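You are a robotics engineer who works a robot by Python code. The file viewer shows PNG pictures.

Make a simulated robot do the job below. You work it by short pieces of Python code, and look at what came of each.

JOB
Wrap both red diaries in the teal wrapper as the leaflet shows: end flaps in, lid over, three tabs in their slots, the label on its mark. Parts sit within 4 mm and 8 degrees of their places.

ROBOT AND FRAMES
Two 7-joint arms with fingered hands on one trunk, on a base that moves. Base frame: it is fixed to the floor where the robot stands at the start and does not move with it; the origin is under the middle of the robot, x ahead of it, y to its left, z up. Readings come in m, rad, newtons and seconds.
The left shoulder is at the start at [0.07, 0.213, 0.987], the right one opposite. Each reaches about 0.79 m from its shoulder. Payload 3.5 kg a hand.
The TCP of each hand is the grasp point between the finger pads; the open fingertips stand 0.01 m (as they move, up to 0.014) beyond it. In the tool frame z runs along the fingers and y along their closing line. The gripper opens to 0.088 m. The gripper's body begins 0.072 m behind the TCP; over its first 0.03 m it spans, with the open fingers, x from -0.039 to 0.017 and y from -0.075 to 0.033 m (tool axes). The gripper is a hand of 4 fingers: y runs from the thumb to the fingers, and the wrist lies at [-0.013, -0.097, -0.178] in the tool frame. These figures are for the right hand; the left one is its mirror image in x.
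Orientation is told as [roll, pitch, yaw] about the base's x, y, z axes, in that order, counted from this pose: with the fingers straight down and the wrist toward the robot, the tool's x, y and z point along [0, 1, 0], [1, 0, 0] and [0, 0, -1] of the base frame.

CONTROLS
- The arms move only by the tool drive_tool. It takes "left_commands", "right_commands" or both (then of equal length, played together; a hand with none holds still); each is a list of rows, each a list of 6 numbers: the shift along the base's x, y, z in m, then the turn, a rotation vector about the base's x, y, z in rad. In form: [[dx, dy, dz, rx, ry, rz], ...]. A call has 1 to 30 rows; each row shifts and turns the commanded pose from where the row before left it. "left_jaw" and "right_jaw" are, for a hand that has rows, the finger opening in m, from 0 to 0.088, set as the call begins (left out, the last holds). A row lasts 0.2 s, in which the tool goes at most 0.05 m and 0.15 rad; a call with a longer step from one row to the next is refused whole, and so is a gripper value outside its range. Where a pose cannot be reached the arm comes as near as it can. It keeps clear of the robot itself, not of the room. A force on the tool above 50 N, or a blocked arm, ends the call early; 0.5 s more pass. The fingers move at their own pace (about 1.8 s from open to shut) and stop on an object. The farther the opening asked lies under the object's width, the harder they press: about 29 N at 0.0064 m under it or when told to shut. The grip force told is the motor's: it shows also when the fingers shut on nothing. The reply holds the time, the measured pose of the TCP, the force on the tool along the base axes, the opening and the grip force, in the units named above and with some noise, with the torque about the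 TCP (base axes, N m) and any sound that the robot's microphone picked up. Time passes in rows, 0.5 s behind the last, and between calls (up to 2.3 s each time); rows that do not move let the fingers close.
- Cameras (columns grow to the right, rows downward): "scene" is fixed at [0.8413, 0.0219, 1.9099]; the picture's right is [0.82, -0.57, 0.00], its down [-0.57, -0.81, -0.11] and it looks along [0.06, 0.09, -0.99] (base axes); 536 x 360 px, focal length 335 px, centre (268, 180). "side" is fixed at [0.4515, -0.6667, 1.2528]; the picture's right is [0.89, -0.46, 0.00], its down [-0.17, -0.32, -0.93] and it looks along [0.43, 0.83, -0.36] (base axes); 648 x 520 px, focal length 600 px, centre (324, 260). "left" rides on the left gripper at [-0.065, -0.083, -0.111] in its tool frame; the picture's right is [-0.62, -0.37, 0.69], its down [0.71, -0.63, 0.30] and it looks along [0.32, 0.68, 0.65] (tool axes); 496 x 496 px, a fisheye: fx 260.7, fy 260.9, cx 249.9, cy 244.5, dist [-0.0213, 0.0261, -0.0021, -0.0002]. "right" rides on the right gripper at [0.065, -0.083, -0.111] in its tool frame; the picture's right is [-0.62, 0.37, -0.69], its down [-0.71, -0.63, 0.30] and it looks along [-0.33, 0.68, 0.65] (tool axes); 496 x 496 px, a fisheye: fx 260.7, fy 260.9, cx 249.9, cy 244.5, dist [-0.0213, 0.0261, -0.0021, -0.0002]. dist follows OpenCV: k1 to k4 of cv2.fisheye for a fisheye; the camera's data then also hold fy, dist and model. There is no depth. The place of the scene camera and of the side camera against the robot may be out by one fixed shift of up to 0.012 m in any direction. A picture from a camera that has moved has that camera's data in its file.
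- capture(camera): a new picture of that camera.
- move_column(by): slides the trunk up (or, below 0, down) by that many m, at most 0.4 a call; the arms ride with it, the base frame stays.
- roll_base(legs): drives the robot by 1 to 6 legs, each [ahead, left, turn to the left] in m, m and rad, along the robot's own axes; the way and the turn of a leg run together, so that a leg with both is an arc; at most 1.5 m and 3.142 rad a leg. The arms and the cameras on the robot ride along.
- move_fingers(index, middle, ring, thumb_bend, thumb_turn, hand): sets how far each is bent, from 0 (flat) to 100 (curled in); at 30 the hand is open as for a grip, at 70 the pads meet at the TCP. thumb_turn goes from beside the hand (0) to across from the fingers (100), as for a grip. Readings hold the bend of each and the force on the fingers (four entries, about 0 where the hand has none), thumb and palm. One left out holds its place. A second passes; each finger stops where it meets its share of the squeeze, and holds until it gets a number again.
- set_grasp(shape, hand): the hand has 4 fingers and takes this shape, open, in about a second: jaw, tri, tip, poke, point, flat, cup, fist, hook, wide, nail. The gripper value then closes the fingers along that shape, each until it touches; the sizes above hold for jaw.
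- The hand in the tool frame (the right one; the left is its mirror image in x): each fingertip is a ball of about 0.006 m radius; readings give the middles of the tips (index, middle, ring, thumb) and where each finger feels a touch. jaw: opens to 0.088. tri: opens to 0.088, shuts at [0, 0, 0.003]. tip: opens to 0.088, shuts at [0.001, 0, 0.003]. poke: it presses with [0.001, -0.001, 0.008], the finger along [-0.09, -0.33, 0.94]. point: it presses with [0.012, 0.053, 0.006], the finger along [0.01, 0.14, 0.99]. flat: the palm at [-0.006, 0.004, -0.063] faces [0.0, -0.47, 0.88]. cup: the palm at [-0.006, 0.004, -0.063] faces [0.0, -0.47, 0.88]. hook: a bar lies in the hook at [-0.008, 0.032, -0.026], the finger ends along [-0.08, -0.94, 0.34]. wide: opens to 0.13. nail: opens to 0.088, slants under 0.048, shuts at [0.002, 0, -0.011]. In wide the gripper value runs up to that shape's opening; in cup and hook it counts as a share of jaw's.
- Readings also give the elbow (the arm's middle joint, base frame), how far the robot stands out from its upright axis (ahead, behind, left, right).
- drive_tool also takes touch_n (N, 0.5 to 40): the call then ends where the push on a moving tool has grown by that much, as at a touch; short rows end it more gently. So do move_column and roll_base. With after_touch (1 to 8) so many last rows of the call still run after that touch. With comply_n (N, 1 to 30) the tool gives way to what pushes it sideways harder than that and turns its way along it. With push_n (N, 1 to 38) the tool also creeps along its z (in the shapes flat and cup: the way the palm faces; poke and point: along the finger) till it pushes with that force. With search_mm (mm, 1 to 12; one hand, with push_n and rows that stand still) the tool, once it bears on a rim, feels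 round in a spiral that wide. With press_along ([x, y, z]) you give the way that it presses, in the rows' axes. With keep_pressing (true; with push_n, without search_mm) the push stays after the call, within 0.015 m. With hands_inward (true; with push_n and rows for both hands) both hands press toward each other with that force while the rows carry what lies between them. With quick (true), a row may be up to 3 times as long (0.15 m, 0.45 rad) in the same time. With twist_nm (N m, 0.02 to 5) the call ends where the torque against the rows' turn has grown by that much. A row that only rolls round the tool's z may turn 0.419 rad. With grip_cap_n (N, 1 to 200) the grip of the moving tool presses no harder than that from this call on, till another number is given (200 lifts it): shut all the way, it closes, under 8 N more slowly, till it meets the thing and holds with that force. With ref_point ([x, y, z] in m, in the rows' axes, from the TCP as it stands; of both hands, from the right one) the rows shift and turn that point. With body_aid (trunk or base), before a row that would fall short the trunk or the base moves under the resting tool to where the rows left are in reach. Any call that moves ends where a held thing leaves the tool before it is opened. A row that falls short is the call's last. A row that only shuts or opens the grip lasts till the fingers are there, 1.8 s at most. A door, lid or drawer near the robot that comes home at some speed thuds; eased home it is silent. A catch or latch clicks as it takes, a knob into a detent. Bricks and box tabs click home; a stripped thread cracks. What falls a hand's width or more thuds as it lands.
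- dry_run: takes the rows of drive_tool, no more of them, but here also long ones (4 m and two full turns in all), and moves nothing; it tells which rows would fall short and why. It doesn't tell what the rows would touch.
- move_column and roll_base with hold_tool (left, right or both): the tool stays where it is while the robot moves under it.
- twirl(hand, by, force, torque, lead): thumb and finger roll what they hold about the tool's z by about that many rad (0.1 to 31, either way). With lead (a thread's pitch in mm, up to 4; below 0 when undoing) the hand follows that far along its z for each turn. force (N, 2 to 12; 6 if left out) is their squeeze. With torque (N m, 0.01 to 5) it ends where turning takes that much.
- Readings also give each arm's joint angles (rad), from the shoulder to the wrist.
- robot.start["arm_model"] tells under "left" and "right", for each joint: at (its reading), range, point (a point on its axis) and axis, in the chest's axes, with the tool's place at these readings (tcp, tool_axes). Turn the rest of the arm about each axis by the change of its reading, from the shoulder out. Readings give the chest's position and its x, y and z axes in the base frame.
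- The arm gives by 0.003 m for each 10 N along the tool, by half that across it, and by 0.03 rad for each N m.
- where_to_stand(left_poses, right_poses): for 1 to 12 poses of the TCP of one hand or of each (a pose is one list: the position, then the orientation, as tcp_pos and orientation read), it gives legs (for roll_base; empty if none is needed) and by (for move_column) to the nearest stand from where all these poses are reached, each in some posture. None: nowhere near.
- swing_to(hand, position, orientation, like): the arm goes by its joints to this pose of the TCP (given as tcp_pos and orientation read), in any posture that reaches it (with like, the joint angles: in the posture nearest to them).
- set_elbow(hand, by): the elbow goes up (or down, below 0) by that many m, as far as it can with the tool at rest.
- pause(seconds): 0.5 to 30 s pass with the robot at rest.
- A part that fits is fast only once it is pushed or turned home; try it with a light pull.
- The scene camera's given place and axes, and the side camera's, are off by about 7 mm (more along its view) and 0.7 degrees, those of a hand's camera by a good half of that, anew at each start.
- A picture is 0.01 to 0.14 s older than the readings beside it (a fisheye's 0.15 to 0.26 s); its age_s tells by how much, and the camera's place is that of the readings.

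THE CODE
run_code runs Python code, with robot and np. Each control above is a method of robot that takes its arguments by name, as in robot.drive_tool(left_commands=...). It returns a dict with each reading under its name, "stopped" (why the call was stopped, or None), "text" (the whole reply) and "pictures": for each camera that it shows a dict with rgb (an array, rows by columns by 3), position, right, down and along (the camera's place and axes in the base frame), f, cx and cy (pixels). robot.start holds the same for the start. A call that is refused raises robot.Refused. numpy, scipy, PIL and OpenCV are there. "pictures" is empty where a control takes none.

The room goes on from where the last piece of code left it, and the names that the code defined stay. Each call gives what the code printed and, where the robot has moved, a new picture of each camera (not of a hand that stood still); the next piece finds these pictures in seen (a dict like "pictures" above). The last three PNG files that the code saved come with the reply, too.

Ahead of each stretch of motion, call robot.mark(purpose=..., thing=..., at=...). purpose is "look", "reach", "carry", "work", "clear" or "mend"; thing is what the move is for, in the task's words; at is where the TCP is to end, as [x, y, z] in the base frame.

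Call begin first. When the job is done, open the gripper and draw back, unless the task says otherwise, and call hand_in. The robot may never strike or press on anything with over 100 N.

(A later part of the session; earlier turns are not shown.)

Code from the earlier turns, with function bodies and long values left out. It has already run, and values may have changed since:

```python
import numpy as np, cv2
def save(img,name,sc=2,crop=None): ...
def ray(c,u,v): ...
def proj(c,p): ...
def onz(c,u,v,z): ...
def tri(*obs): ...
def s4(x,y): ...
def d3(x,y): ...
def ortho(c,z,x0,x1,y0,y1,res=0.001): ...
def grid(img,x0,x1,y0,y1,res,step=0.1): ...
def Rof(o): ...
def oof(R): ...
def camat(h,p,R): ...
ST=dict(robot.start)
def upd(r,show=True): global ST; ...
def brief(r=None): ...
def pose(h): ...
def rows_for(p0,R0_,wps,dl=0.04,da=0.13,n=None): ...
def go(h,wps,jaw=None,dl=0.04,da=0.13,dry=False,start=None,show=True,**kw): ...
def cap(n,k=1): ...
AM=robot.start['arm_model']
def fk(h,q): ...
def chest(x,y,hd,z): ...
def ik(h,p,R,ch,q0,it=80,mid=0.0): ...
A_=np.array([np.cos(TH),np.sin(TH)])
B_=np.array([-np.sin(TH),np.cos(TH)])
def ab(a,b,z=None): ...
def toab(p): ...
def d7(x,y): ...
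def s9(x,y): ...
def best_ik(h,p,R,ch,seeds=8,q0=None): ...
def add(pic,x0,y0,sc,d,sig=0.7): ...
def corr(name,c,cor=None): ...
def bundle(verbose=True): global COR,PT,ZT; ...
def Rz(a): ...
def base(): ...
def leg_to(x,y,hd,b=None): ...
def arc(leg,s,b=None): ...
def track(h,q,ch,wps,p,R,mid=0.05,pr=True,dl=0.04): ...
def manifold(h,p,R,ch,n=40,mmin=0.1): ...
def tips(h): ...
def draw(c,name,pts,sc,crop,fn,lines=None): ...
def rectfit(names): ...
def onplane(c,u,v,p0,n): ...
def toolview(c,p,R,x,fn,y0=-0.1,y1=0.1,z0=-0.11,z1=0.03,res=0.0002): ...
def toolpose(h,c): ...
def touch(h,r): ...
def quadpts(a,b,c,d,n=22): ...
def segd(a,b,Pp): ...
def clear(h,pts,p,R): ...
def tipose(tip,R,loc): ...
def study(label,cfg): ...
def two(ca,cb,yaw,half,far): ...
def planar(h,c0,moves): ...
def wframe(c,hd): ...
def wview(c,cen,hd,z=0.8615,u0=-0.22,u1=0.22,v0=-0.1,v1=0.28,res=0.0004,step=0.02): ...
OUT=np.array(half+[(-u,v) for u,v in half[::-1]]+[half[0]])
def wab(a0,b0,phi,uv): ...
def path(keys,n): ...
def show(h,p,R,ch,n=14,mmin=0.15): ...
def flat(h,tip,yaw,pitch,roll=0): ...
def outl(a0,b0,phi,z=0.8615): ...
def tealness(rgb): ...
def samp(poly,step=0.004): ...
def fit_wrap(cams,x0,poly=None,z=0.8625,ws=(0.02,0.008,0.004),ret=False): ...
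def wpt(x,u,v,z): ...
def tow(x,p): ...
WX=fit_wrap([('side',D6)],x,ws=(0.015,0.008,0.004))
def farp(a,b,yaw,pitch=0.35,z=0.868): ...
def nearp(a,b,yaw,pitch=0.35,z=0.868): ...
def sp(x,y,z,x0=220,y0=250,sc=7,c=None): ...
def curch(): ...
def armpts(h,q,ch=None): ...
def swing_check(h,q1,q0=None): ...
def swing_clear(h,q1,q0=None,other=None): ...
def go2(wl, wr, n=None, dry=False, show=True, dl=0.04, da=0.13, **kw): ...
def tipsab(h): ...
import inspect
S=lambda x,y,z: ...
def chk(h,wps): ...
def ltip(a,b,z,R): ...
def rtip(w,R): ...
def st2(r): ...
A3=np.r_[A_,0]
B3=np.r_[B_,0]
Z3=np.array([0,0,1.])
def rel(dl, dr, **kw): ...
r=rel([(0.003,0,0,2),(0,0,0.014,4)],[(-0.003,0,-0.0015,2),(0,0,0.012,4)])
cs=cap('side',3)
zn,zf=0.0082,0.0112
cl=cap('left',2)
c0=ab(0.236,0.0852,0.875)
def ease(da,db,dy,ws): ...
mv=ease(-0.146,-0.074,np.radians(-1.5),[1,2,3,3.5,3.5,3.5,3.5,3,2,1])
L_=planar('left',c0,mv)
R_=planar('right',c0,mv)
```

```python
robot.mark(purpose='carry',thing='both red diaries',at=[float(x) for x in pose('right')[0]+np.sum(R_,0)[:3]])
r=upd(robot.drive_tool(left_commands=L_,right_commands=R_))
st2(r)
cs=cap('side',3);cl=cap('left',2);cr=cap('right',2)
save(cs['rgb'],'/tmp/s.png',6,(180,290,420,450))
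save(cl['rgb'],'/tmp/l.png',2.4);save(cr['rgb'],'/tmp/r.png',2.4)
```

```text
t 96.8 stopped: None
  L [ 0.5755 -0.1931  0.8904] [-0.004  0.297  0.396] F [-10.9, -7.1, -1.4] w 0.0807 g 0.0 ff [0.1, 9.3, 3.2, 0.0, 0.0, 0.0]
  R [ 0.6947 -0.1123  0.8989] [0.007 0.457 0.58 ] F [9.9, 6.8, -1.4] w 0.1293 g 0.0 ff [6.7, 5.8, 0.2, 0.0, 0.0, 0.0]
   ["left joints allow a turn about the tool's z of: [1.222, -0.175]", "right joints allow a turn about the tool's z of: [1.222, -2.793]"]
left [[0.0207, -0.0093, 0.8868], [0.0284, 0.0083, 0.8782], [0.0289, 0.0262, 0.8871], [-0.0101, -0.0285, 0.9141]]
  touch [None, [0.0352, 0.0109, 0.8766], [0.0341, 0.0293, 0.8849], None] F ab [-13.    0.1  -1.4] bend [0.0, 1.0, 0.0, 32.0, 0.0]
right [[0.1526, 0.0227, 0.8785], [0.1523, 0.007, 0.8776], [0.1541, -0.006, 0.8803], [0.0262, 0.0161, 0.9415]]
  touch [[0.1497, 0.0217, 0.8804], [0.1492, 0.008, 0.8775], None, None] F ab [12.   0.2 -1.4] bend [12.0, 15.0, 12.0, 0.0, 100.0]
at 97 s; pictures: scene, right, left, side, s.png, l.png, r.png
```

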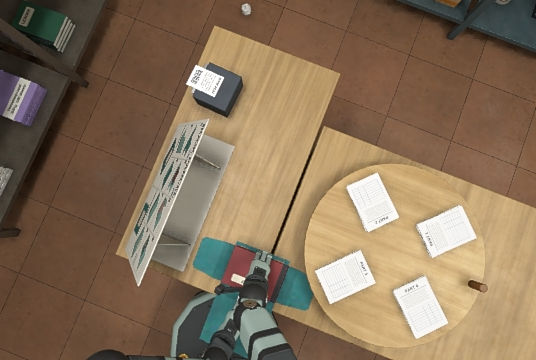

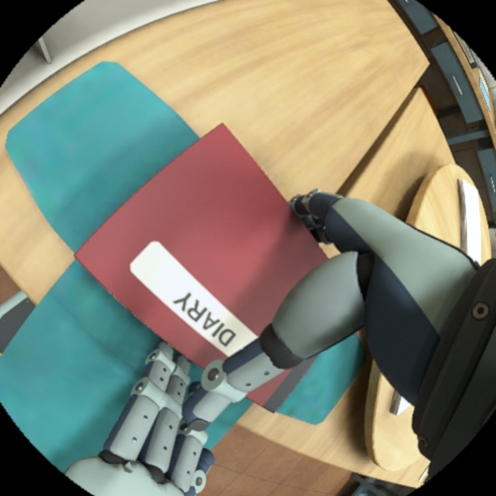

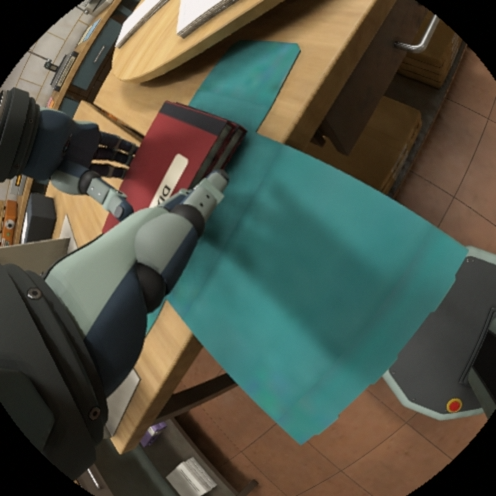

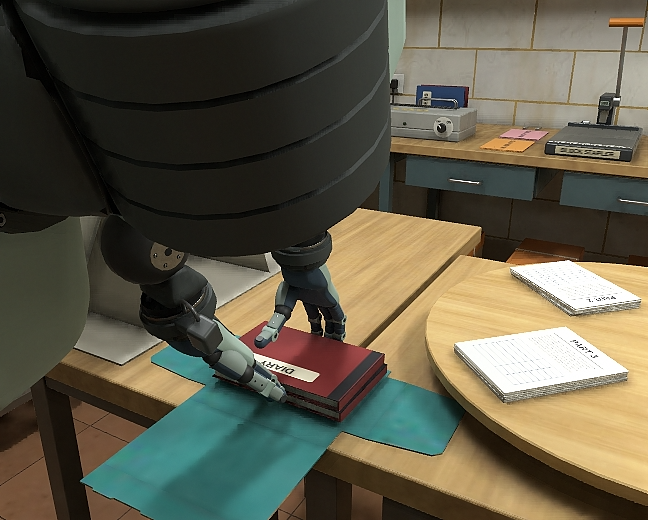

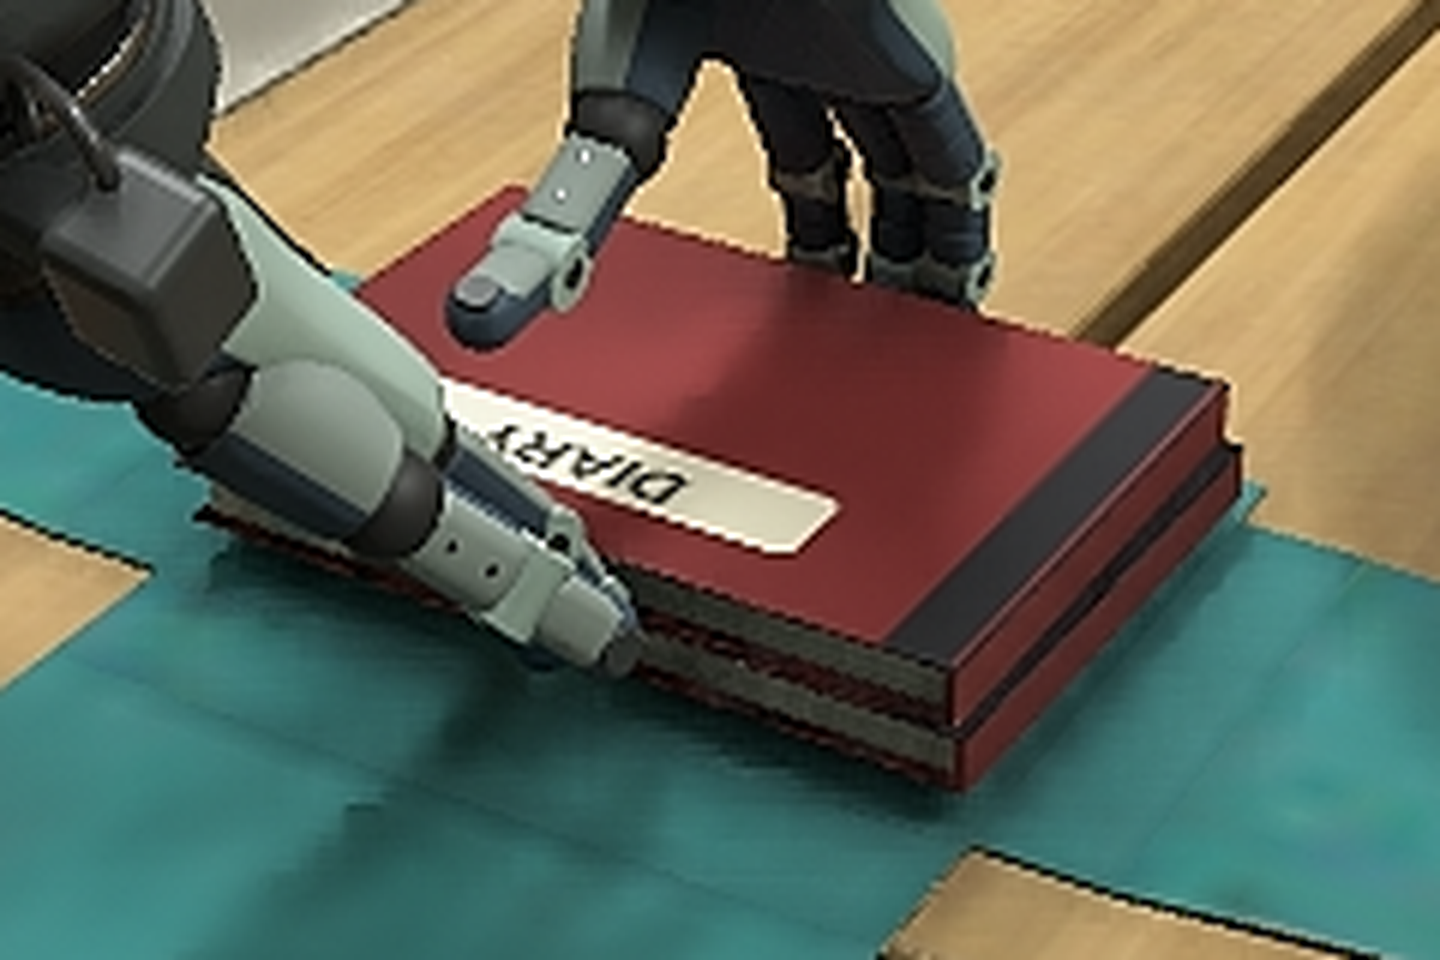

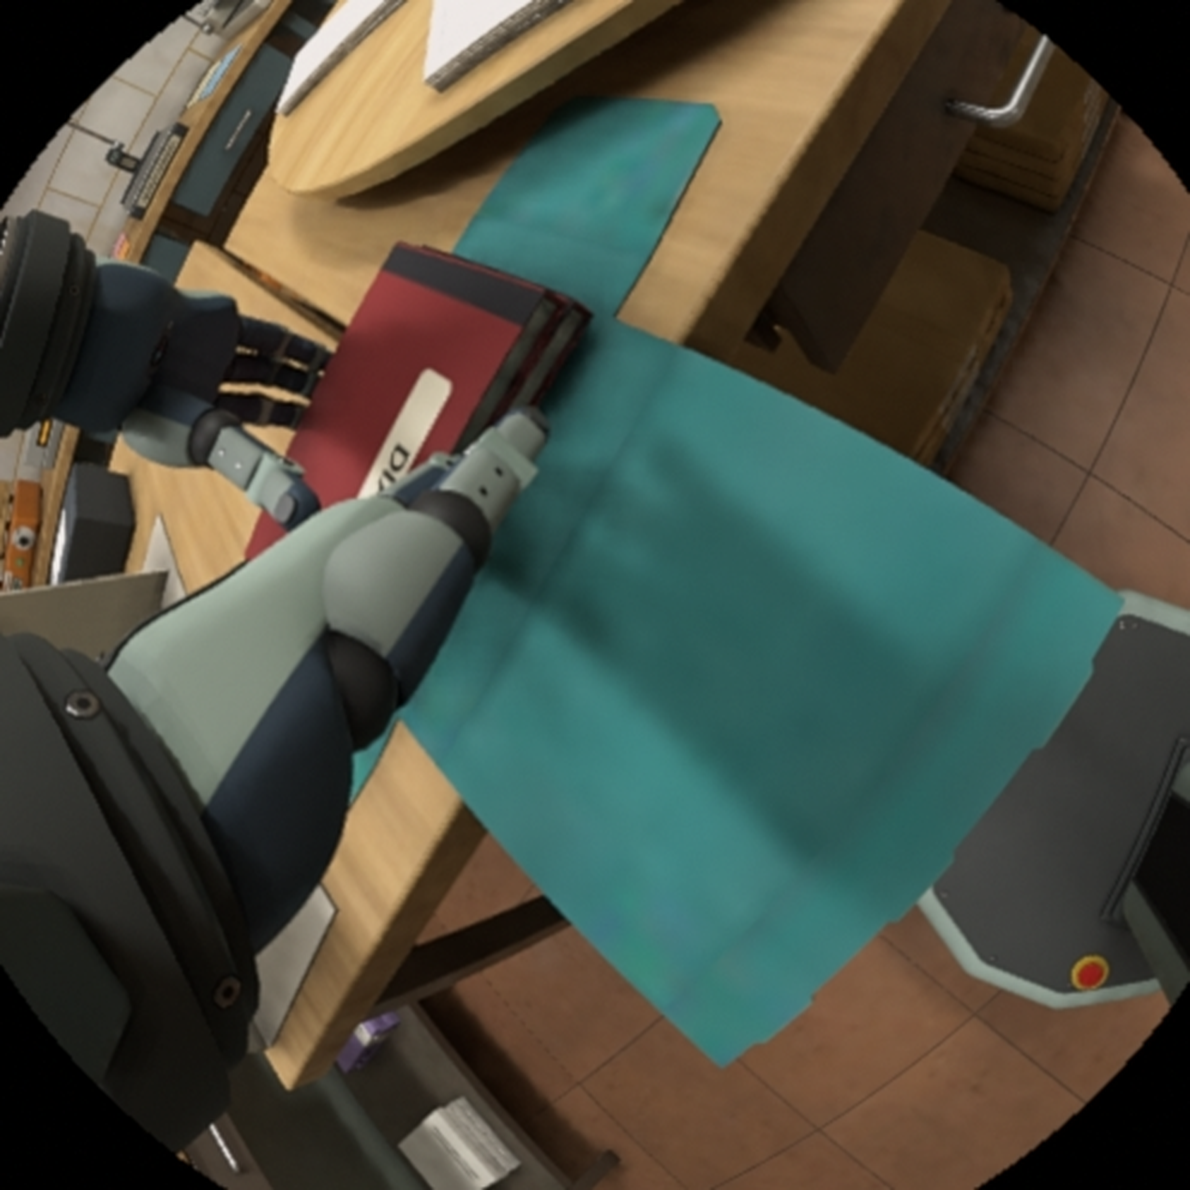

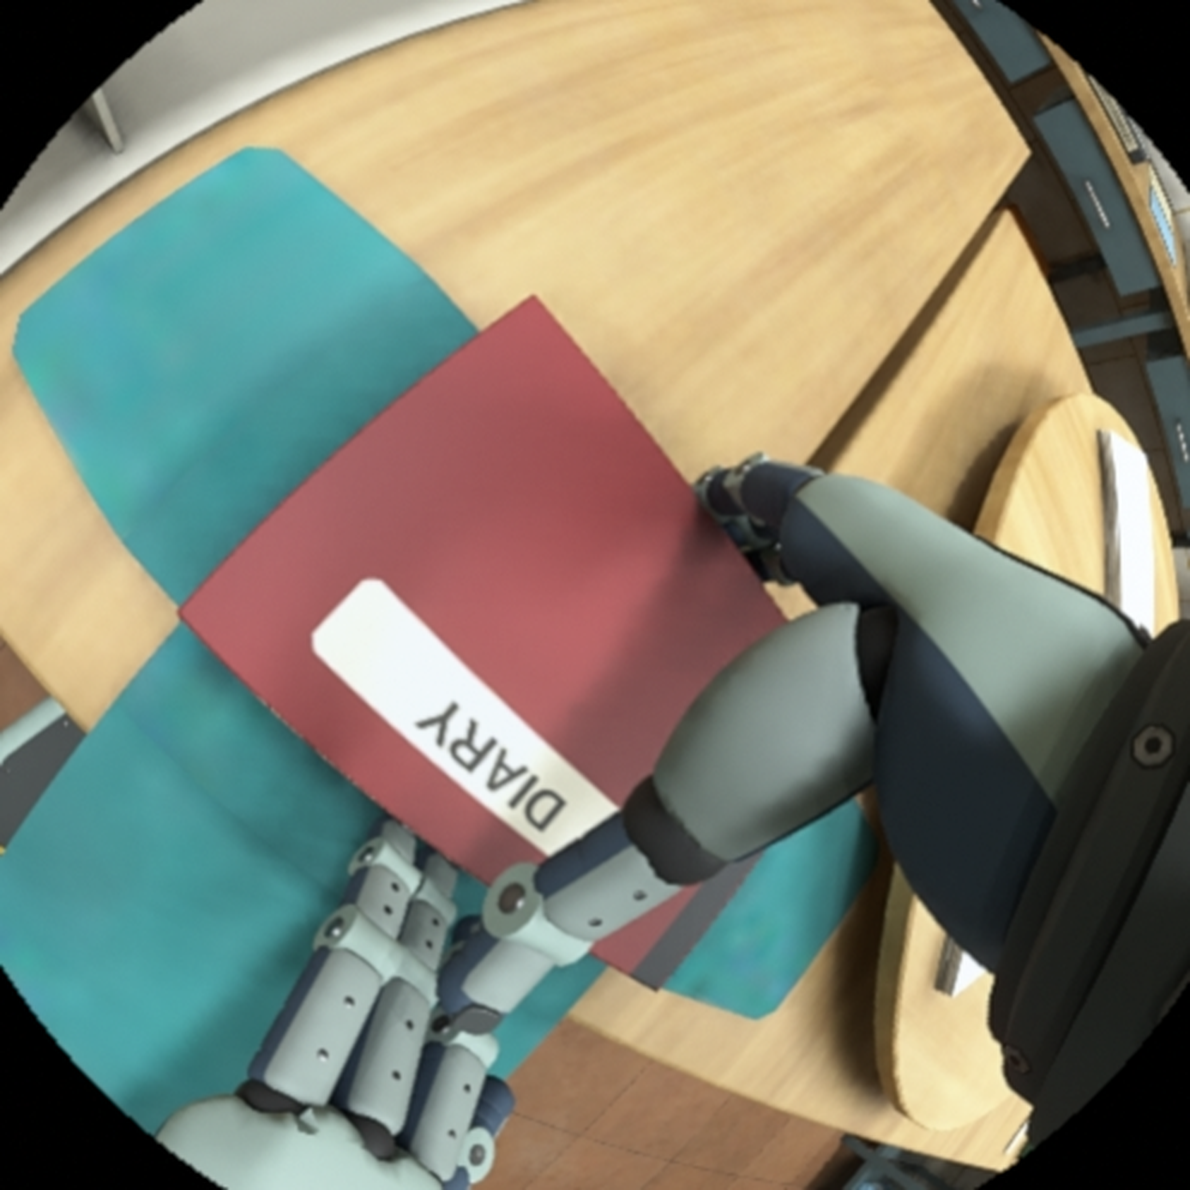

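```python
dc=corr('side',cs)
S=lambda x,y,z: sp(x,y,z,180,290,6,dc)
zn,zf=0.009,0.0073
for n,(x,y,z) in dict(uNR=(952,672,.8858+zn),uFR=(1228,385,.8858+zf),uFL=(514,183,.8858+zf),lNR=(961,738,.8734+zn),lFR=(1241,446,.8734+zf),bNR=(961,794,.861+zn),bNL=(192,517,.861+zn),bFR=(1241,494,.861+zf),inR=(973,847,.8625),inL=(155,572,.8625),cR=(1267,492,.8625)).items(): 
    q=S(x,y,z);print(n,q.round(4),tow(WX,ab(*q,z)).round(4))
print(fit_wrap([('side',cs)],WX,ws=(0.008,0.004)))
XR=fit_wrap([('right',cr)],WX,ws=(0.008,0.004))
c2=corr('right',cr)
for n,(x,y,z) in dict(uFL=(534,294,.8858+zf),uNL=(178,612,.8858+zn),uNR=(656,991,.8858+zn)).items():
    w=onz(c2,x/2.4-.5,y/2.4-.5,z);print(n,toab(w).round(4),tow(XR,w).round(4))
XL=fit_wrap([('left',cl)],WX,ws=(0.008,0.004))
c2=corr('left',cl)
for n,(x,y,z) in dict(uFR=(396,242,.8858+zf),uNR=(548,289,.8858+zn),bNR=(594,314,.861+zn),inR=(615,317,.8625),inL=(401,720,.8625)).items():
    w=onz(c2,x/2.4-.5,y/2.4-.5,z);print(n,toab(w).round(4),tow(XL,w).round(4))
```

```text
uNR [ 0.0344 -0.0732] [0.083  0.0566]
uFR [ 0.1477 -0.0738] [ 0.085  -0.0567]
uFL [0.1506 0.0964] [-0.085  -0.0618]
lNR [ 0.0341 -0.0752] [0.085 0.057]
lFR [ 0.1472 -0.0772] [ 0.0885 -0.0561]
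bNR [ 0.0353 -0.0747] [0.0845 0.0557]
bNL [0.0393 0.0964] [-0.0865  0.0494]
bFR [ 0.1497 -0.0766] [ 0.088  -0.0587]
inR [ 0.0323 -0.0788] [0.0885 0.0588]
inL [0.0296 0.0981] [-0.0884  0.0591]
cR [ 0.1617 -0.0773] [ 0.0888 -0.0706]
wrapper a,b [0.0898 0.0108] phi 89.3 n 189 grow 0.0001 rms 0.0008
[0.0898 0.0108 1.5592]
wrapper a,b [0.0885 0.0106] phi 89.6 n 124 grow -0.0010 rms 0.0003
uFL [0.1484 0.0965] [-0.0855 -0.0605]
uNL [0.0343 0.0962] [-0.086   0.0536]
uNR [ 0.0348 -0.0697] [0.0799 0.0542]
wrapper a,b [0.0837 0.0109] phi 89.4 n 90 grow -0.0018 rms 0.0008
uFR [ 0.1367 -0.0683] [ 0.0798 -0.0522]
uNR [ 0.0264 -0.0694] [0.0798 0.0581]
bNR [ 0.0285 -0.0723] [0.0826 0.056 ]
inR [ 0.0266 -0.0756] [0.086  0.0579]
inL [0.0225 0.0963] [-0.086   0.0603]
at 97 s; pictures: none, as the robot has not moved
```

```python
c0=ab(0.092,0.0108,0.875)
mv=[(-0.003,0.0002,np.radians(1.4),2),(0,0,0,3)]
L_=planar('left',c0,mv);R_=planar('right',c0,mv)
for i,(a,b) in enumerate(zip([0.0015,0.0015,0.002,0.002,0.0012],[0.001,0.001,0.0018,0.0015,0.0012])): L_[i][2]-=a;R_[i][2]-=b
robot.mark(purpose='carry',thing='both red diaries',at=[float(x) for x in pose('right')[0]+np.sum(R_,0)[:3]])
r=upd(robot.drive_tool(left_commands=L_,right_commands=R_))
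st2(r)
cs=cap('side',3);cl=cap('left',2);cr=cap('right',2)
save(cs['rgb'],'/tmp/s.png',6,(180,290,420,450))
save(cr['rgb'],'/tmp/r.png',2.4)
```

```text
t 98.5 stopped: None
  L [ 0.5749 -0.1995  0.8817] [-0.003  0.302  0.42 ] F [-11.6, -8.4, -2.2] w 0.0807 g 0.0 ff [0.1, 10.9, 2.6, 0.0, 0.0, 0.0]
  R [ 0.6918 -0.1136  0.8928] [0.008 0.454 0.603] F [11.3, 7.9, -0.8] w 0.1299 g 0.0 ff [6.8, 6.6, 0.2, 0.0, 0.0, 0.0]
   ["left joints allow a turn about the tool's z of: [1.222, -0.349]", "right joints allow a turn about the tool's z of: [1.222, -2.793]"]
left [[0.0172, -0.0124, 0.8776], [0.0251, 0.004, 0.8708], [0.025, 0.0233, 0.8764], [-0.013, -0.0324, 0.9051]]
  touch [None, [0.0325, 0.0074, 0.868], [0.0302, 0.0266, 0.8754], None] F ab [-14.3  -0.7  -2.2] bend [0.0, 1.0, 0.0, 32.0, 0.0]
right [[0.1489, 0.025, 0.8726], [0.1495, 0.0103, 0.8726], [0.1525, -0.0036, 0.8739], [0.023, 0.0152, 0.9352]]
  touch [[0.1463, 0.0239, 0.8731], [0.1472, 0.0097, 0.872], None, None] F ab [13.8  0.4 -0.8] bend [13.0, 15.0, 11.0, 0.0, 100.0]
at 99 s; pictures: scene, right, left, side, s.png, r.png
```

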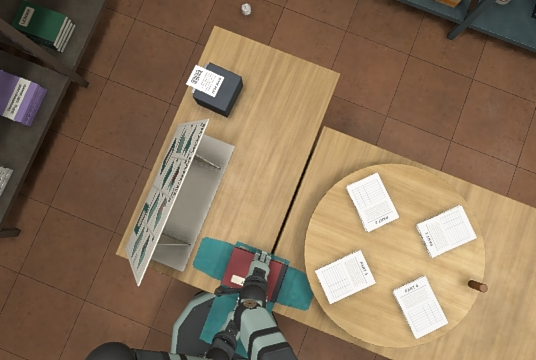

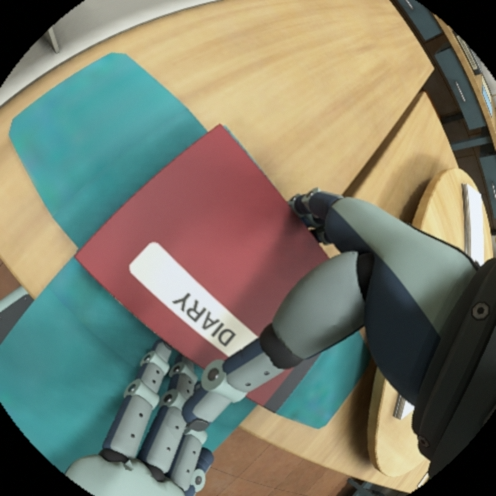

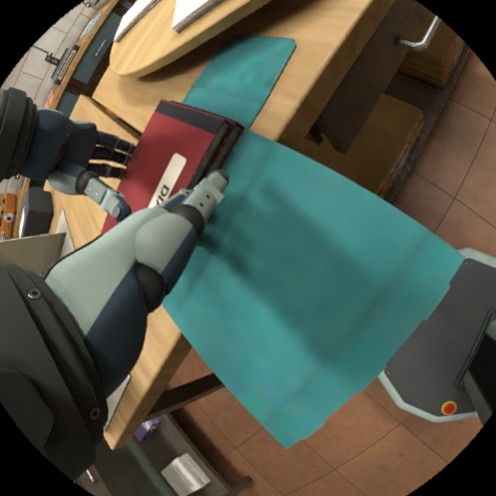

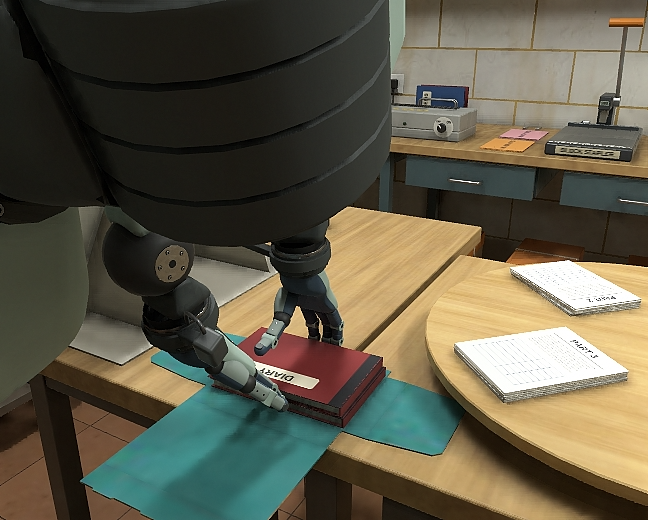

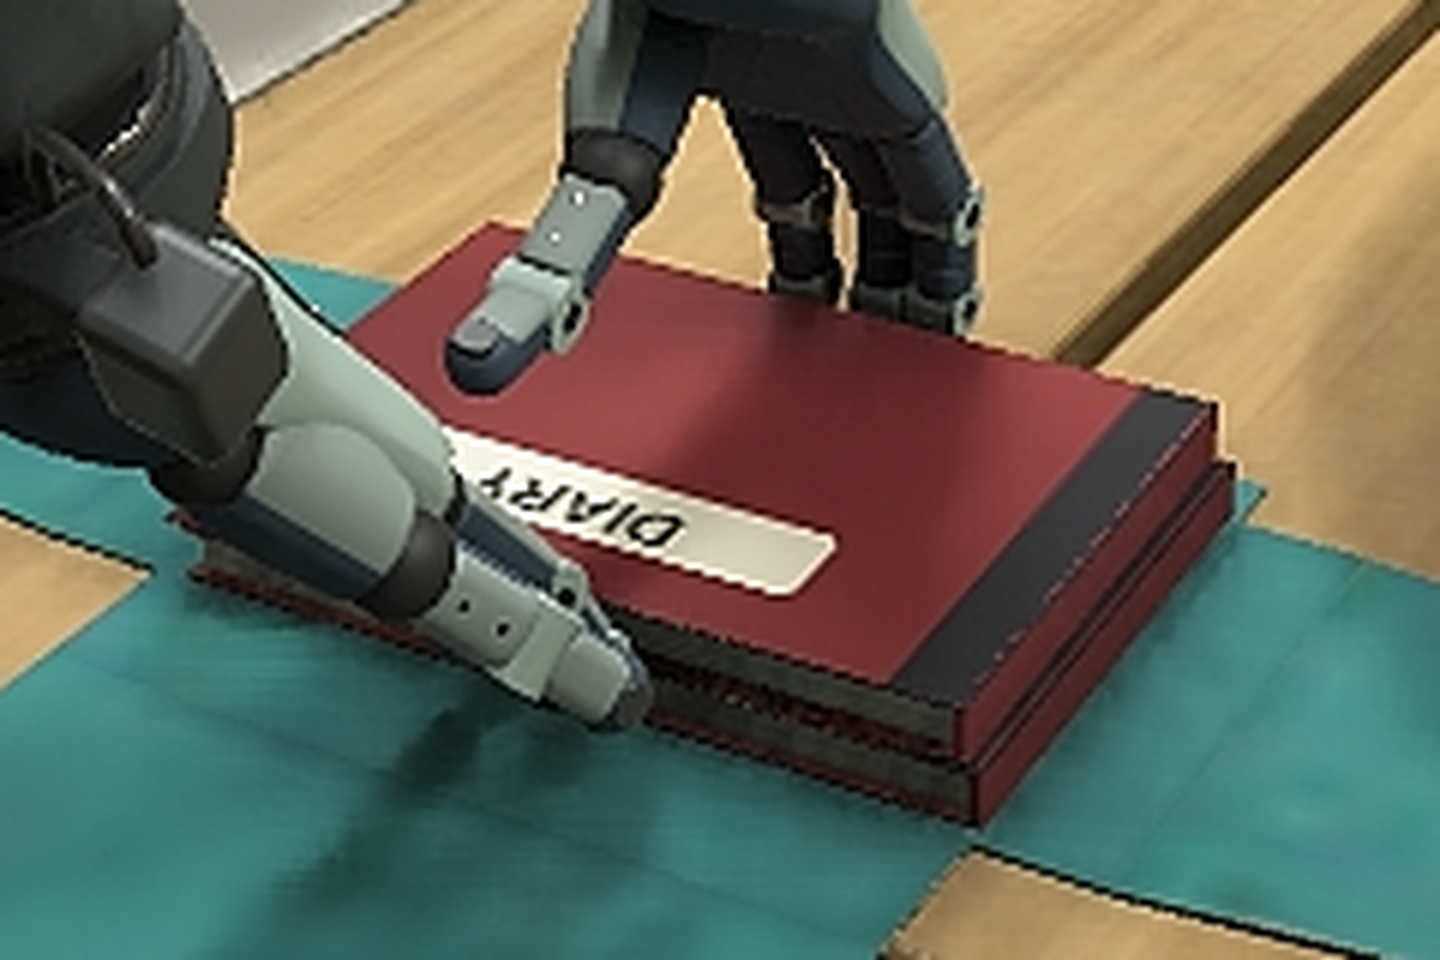

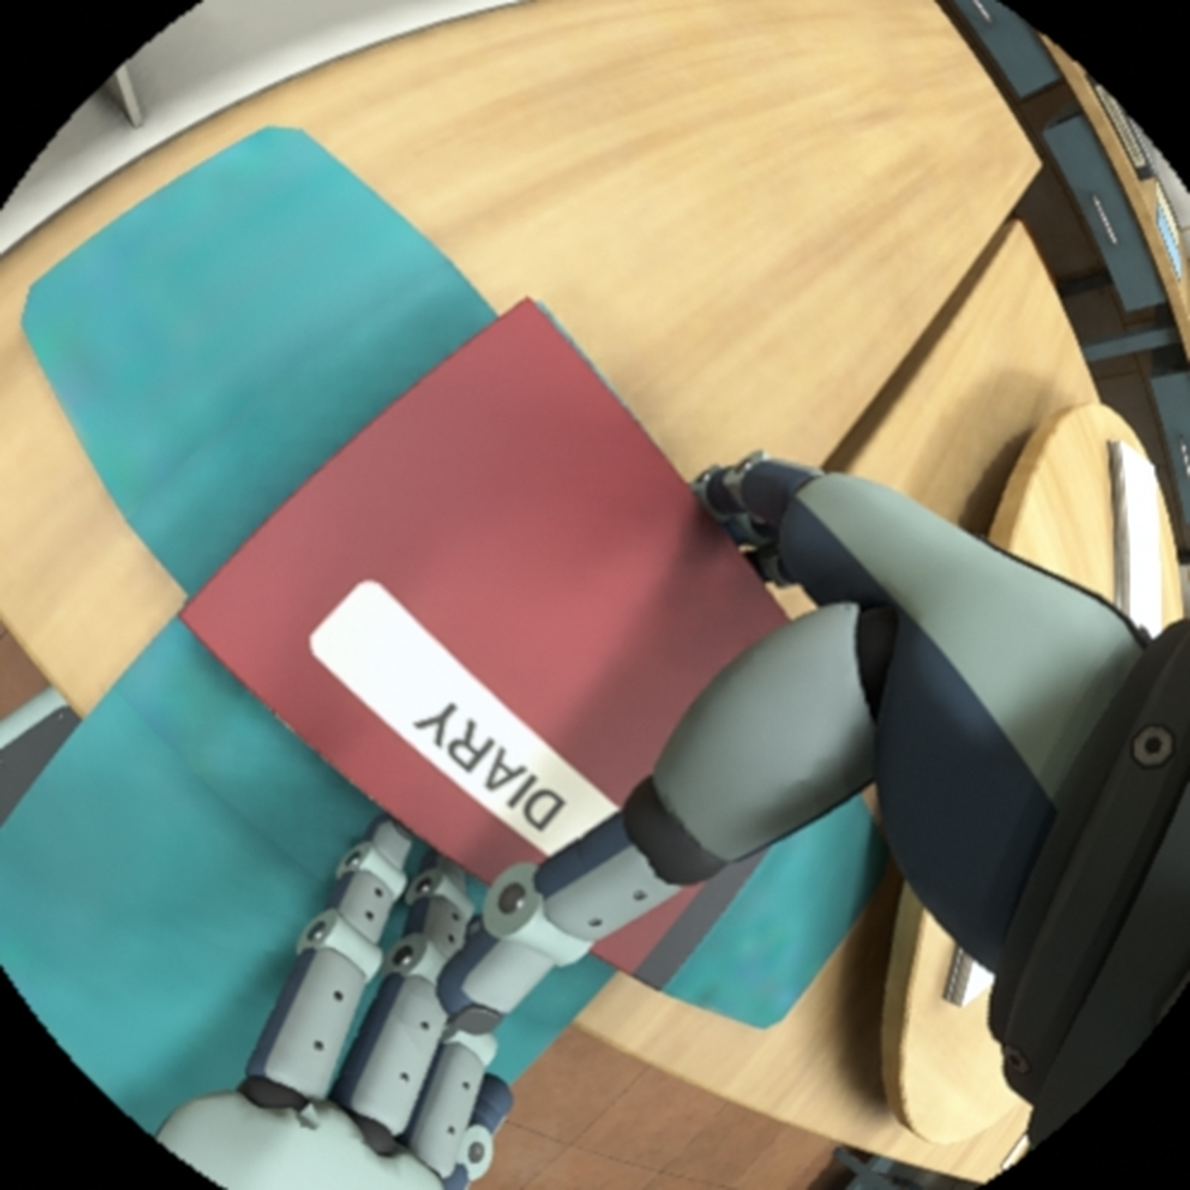

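```python
dc=corr('side',cs)
for zz in (0.0025,0.004):
  print(zz)
  for n,(x,y,z) in dict(uNR=(962,710,.8858+zz),uFR=(1218,402,.8858+zz),uFL=(492,221,.8858+zz),lNR=(976,772,.8734+zz),lFR=(1235,463,.8734+zz),bNR=(978,827,.861+zz),bNL=(187,576,.861+zz),bFR=(1235,511,.861+zz)).items(): 
    q=S(x,y,z);print('  ',n,tow(WX,ab(*q,z)).round(4))
XR=fit_wrap([('right',cr)],WX,ws=(0.008,0.004))
c2=corr('right',cr)
for n,(x,y,z) in dict(uFL=(528,297,.8858+.003),uNL=(180,614,.8858+.003),uNR=(661,990,.8858+.003)).items():
    w=onz(c2,x/2.4-.5,y/2.4-.5,z);print(n,toab(w).round(4),tow(XR,w).round(4))
save(cl['rgb'],'/tmp/l.png',9,(150,80,290,200))
```

```text
0.0025
   uNR [0.0853 0.0572]
   uFR [ 0.0828 -0.0574]
   uFL [-0.0846 -0.0524]
   lNR [0.0876 0.0562]
   lFR [ 0.087  -0.0571]
   bNR [0.0873 0.0546]
   bNL [-0.0811  0.0585]
   bFR [ 0.0865 -0.0595]
0.004
   uNR [0.0862 0.0591]
   uFR [ 0.0838 -0.055 ]
   uFL [-0.0829 -0.05  ]
   lNR [0.0885 0.058 ]
   lFR [ 0.0879 -0.0548]
   bNR [0.0882 0.0564]
   bNL [-0.0795  0.0602]
   bFR [ 0.0874 -0.0573]
wrapper a,b [0.0891 0.0111] phi 89.5 n 135 grow -0.0006 rms 0.0004
uFL [0.141  0.0988] [-0.0872 -0.0526]
uNL [0.0298 0.0949] [-0.0843  0.0586]
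uNR [ 0.0356 -0.0716] [0.0823 0.0543]
at 99 s; pictures: l.png
```

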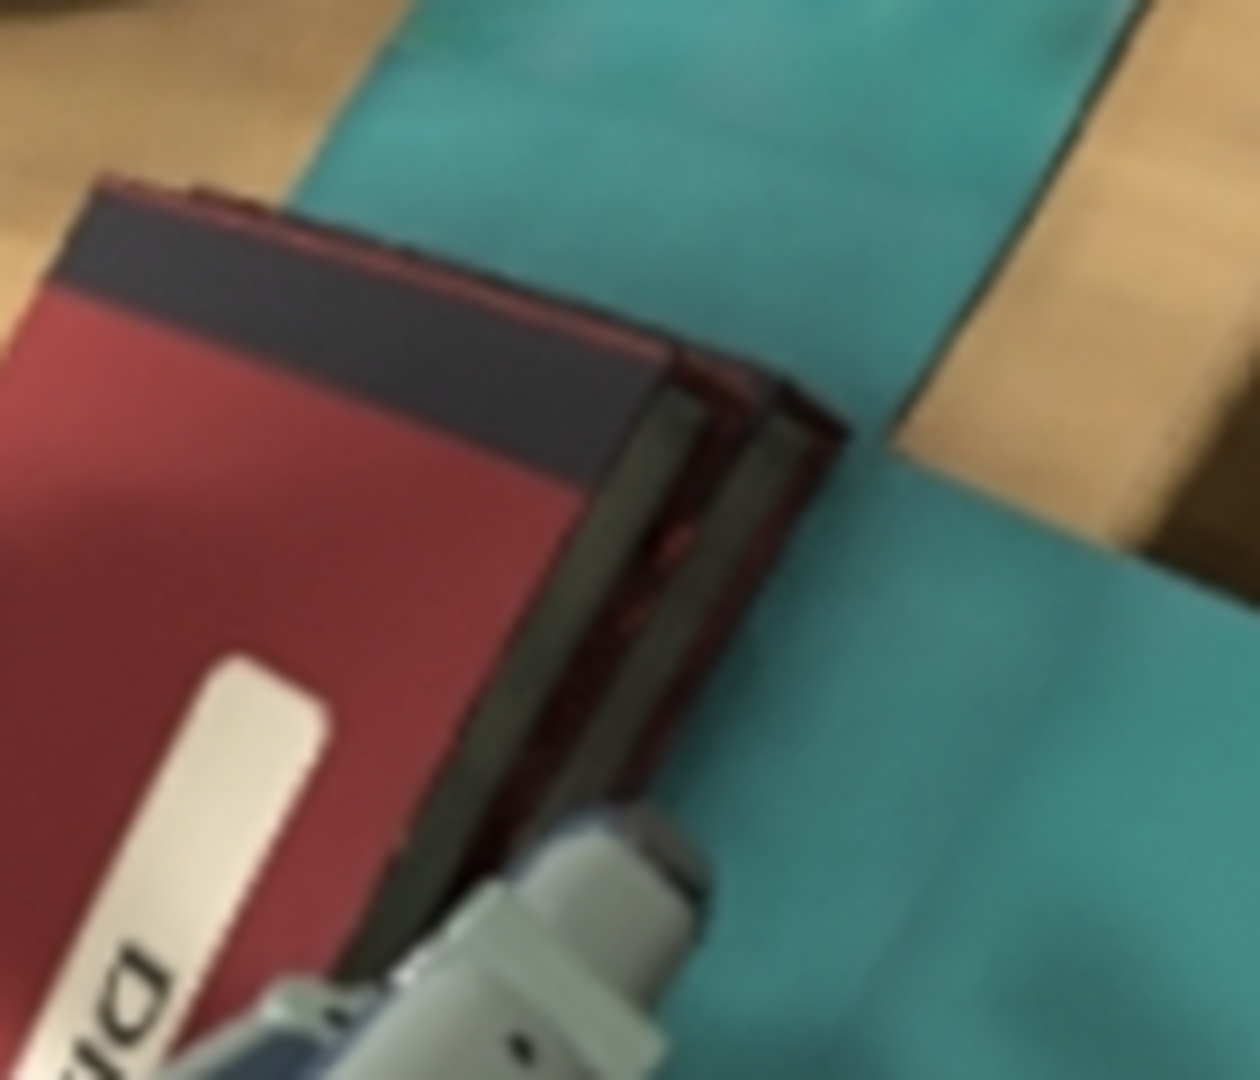

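```python
robot.mark(purpose='carry',thing='both red diaries',at=[float(x) for x in pose('right')[0]-Z3*0.003])
r=rel([(-0.0005,0.002,0,1),(-0.0005,0,-0.0035,2)],[(0.0005,0.0006,0,1),(0.0005,0,-0.003,2)])
st2(r)
cs=cap('side',3);cl=cap('left',2);cr=cap('right',2)
save(cs['rgb'],'/tmp/s.png',6,(180,290,420,450))
save(cr['rgb'],'/tmp/r.png',2.4)
```

```text
t 99.8 stopped: None
  L [ 0.5715 -0.1976  0.8798] [-0.005  0.289  0.42 ] F [-13.7, -9.3, 0.1] w 0.0807 g 0.1 ff [0.0, 13.3, 2.6, 0.0, 0.0, 0.0]
  R [ 0.6915 -0.1122  0.8912] [0.007 0.449 0.603] F [10.5, 8.8, 2.2] w 0.1299 g 0.0 ff [6.2, 6.8, 0.3, 0.0, 0.1, 0.0]
   ["left joints allow a turn about the tool's z of: [1.222, -0.524]", "right joints allow a turn about the tool's z of: [1.222, -2.793]"]
left [[0.0155, -0.0089, 0.8768], [0.0263, 0.0085, 0.8712], [0.0261, 0.0271, 0.8807], [-0.0151, -0.0288, 0.904]]
  touch [None, [0.0316, 0.0097, 0.8683], [0.0322, 0.03, 0.8769], None] F ab [-16.6  -0.3   0.1] bend [0.0, 0.0, 0.0, 32.0, 0.0]
right [[0.1495, 0.0264, 0.8713], [0.1508, 0.0122, 0.8709], [0.1532, -0.0023, 0.8727], [0.0233, 0.0166, 0.9333]]
  touch [[0.1455, 0.0252, 0.8716], [0.1472, 0.0109, 0.8705], None, None] F ab [13.6  1.6  2.2] bend [13.0, 15.0, 12.0, 0.0, 100.0]
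at 100 s; pictures: scene, side, s.png, r.png
```

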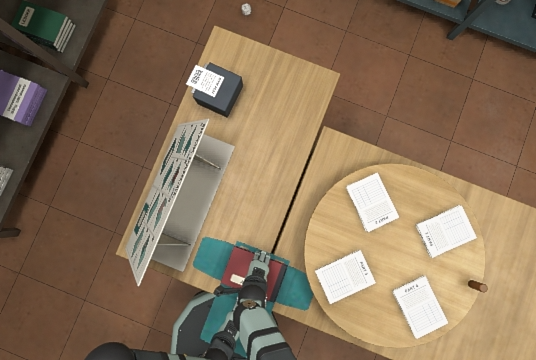

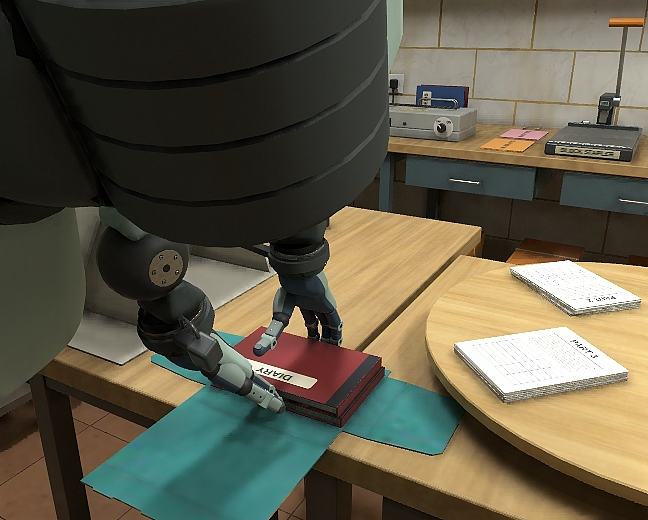

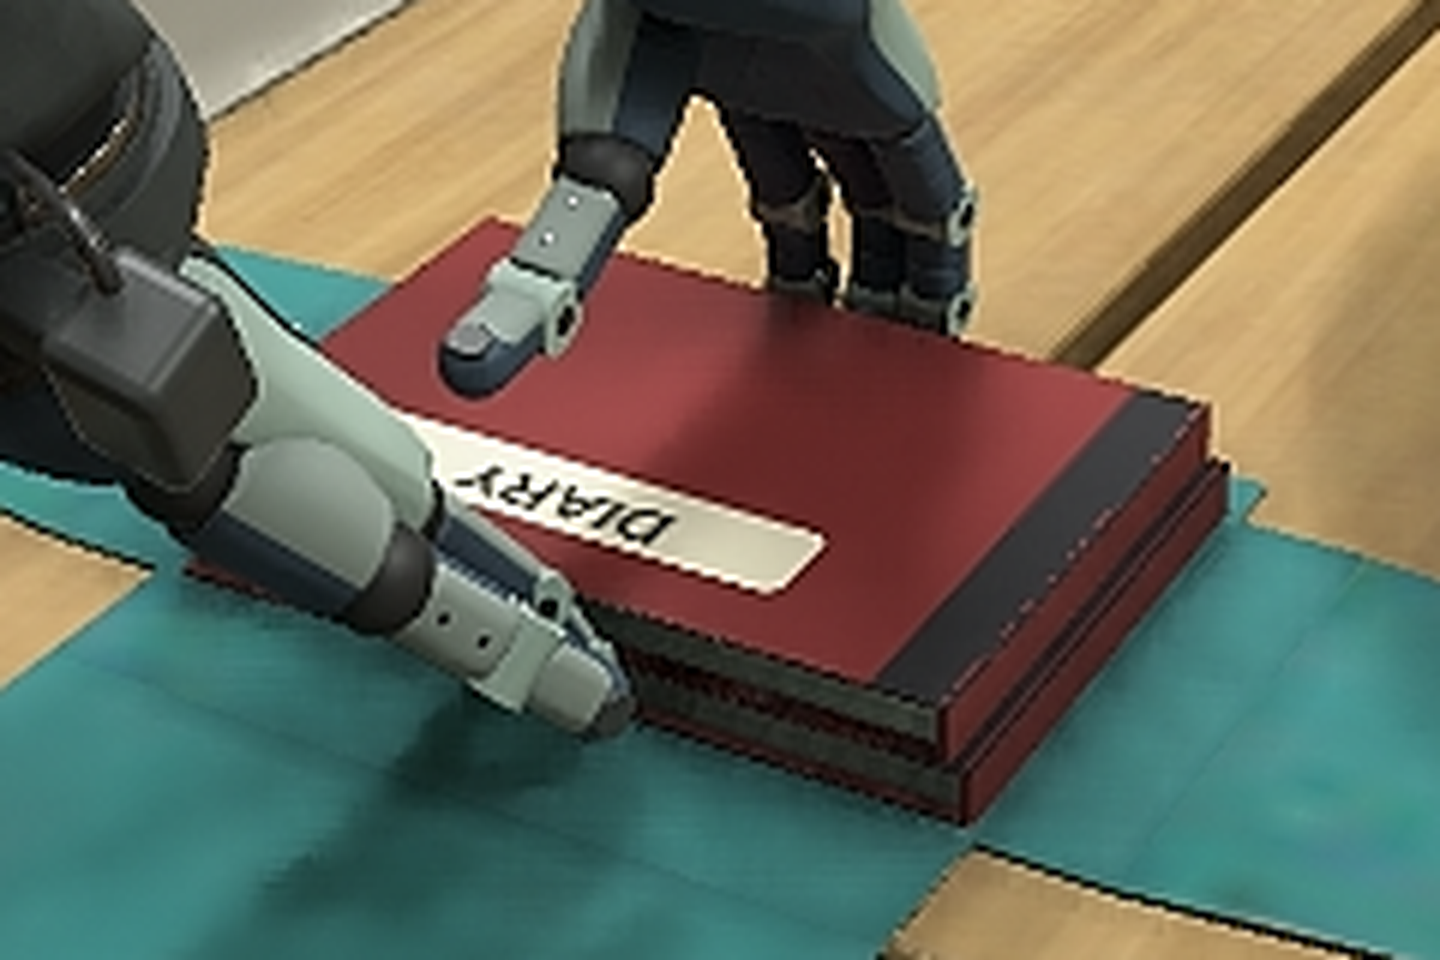

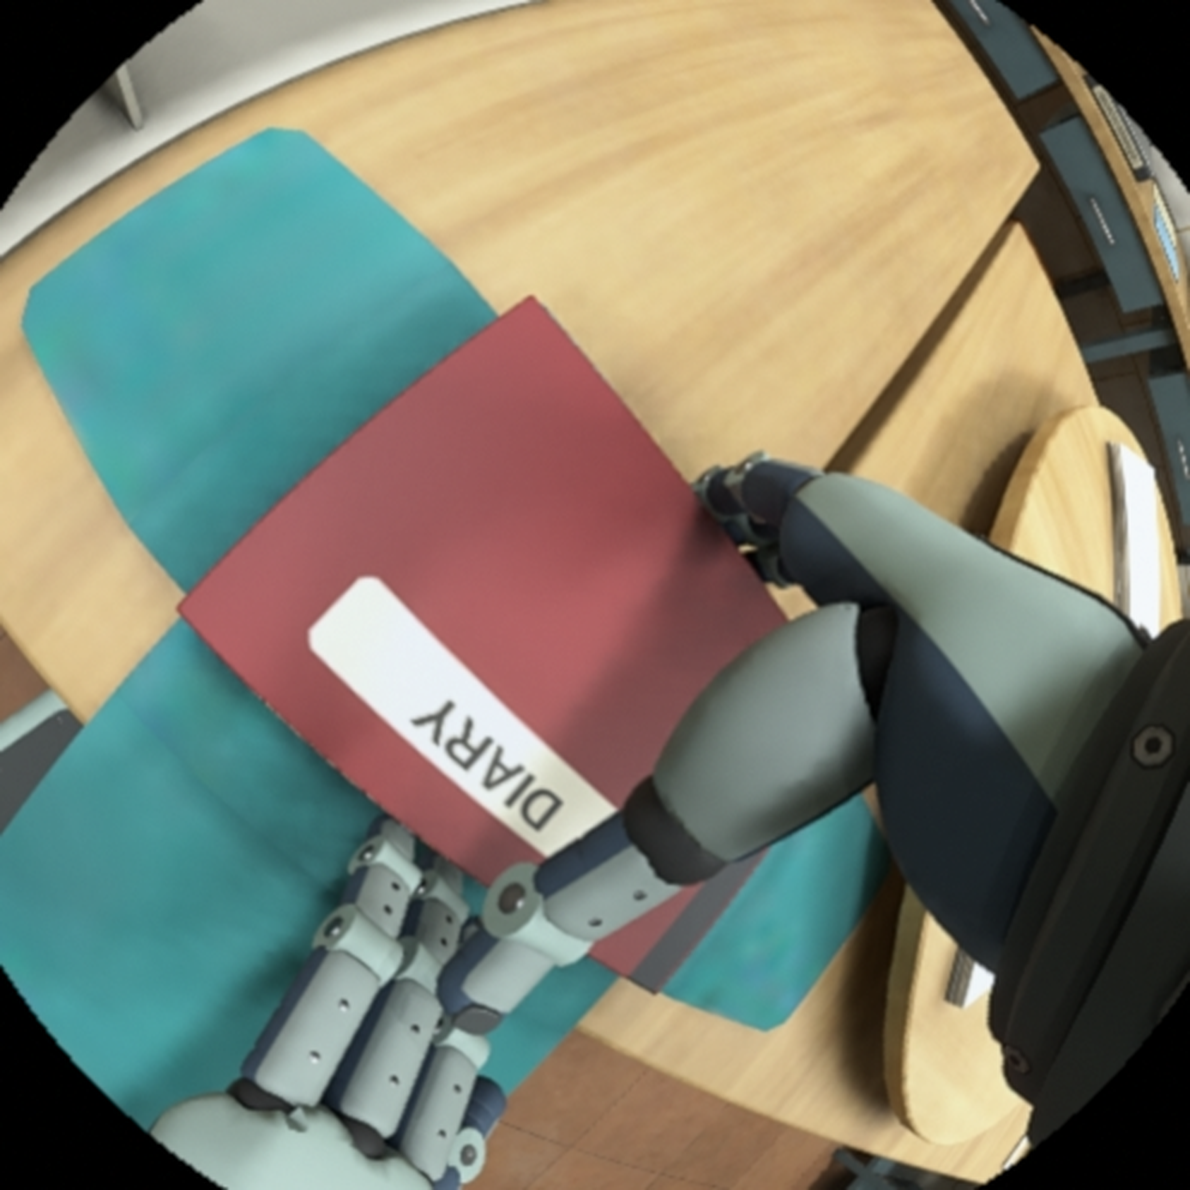

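```python
dc=corr('side',cs)
for zz in (0.0015,):
  for n,(x,y,z) in dict(uNR=(943,708,.8858+zz),uFR=(1211,402,.8858+zz),uFL=(492,215,.8858+zz),lNR=(966,772,.8734+zz),lFR=(1229,463,.8734+zz),bNR=(966,827,.861+zz),bNL=(181,569,.861+zz),bFR=(1229,511,.861+zz)).items(): 
    q=S(x,y,z);print('  ',n,tow(WX,ab(*q,z)).round(4))
XR=fit_wrap([('right',cr)],WX,ws=(0.008,0.004))
c2=corr('right',cr)
for n,(x,y,z) in dict(uFL=(531,295,.8858+.0015),uNL=(176,607,.8858+.0015),uNR=(655,994,.8858+.0015)).items():
    w=onz(c2,x/2.4-.5,y/2.4-.5,z);print(n,toab(w).round(4),tow(XR,w).round(4))
print(OUT)
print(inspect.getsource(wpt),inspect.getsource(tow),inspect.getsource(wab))
```

```text
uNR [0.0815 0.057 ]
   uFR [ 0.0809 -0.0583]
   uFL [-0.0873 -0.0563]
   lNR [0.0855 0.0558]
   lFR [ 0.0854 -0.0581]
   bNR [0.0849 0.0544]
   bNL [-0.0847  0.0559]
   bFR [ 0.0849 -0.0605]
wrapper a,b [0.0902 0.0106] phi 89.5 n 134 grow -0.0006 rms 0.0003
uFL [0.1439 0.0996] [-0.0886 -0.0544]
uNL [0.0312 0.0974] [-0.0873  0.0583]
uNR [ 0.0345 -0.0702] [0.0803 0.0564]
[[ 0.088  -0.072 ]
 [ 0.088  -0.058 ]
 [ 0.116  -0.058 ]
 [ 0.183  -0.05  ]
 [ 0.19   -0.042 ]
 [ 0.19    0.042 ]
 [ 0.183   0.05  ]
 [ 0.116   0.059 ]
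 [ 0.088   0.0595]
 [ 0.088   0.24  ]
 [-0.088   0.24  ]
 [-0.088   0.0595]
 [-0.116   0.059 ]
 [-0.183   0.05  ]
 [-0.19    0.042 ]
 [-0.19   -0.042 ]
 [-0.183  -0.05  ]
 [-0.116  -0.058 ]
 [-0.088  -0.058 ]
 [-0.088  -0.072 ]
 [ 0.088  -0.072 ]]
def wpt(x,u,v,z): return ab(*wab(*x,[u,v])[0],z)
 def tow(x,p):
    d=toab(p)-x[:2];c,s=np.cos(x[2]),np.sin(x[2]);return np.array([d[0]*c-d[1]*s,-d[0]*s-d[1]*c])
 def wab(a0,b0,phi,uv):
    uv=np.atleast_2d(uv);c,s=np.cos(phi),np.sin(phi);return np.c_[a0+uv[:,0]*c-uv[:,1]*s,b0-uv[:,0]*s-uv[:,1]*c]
at 100 s; pictures: none, as the robot has not moved
```

```python
save(cs['rgb'],'/tmp/s.png',3,(20,340,460,520))
print(AM['left']['range']);print(AM['right']['range'])
print('shoulder',[ (np.r_[toab(x),x[2]]).round(3) for x in [armpts(h,np.array(ST[h+'_joint angles']))[2][1] for h in('left','right')]])
pl,Rl=pose('left')
chk('left',[ltip(0.018,0.01,0.90,Rl),ltip(0.02,0.12,0.905,Rl)])
pr,Rr=pose('right')
chk('right',[(pr+0.018*A3,Rr),(pr-0.05*A3,Rz(0.02)@Rr),(pr-0.04*A3+0.04*Z3,Rz(0.02)@Rr)])
c2=corr('left',cl)
save(cl['rgb'],'/tmp/l.png',2.4)
```

```text
[[-1.15192, 2.96706], [-0.40143, 2.56563], [-2.56563, 2.56563], [0.03491, 2.51327], [-1.46608, 1.46608], [-2.00713, 2.00713], [-3.00197, 3.00197]]
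[[-1.15192, 2.96706], [-0.40143, 2.56563], [-2.56563, 2.56563], [0.03491, 2.51327], [-1.46608, 1.46608], [-2.00713, 2.00713], [-3.00197, 3.00197]]
shoulder [array([-0.382,  0.225,  1.24 ]), array([-0.263, -0.184,  1.24 ])]
now clr 0.127
 err 0.0000 [ 1.86 -0.22  1.08  2.    1.    0.31  0.16] clr 0.140 elbow [-0.093  0.216  1.307] wrist [-0.112  0.036  1.108]
 err 0.0000 [ 1.91  0.15  0.94  2.21  0.88  0.4  -0.09] clr 0.096 elbow [-0.114  0.325  1.321] wrist [-0.11   0.146  1.113]
now clr 0.166
 err 0.0000 [ 2.02  0.07  0.43  1.71  0.48 -0.13  0.25] clr 0.163 elbow [ 0.006 -0.114  1.343] wrist [0.09  0.005 1.093]
 err 0.0000 [2.07 0.04 0.49 1.96 0.52 0.04 0.38] clr 0.170 elbow [-0.002 -0.107  1.358] wrist [0.022 0.005 1.093]
 err 0.0000 [ 2.18  0.08  0.51  1.99  0.54 -0.06  0.37] clr 0.155 elbow [-0.015 -0.12   1.388] wrist [0.032 0.005 1.133]
at 100 s; pictures: s.png, l.png
```

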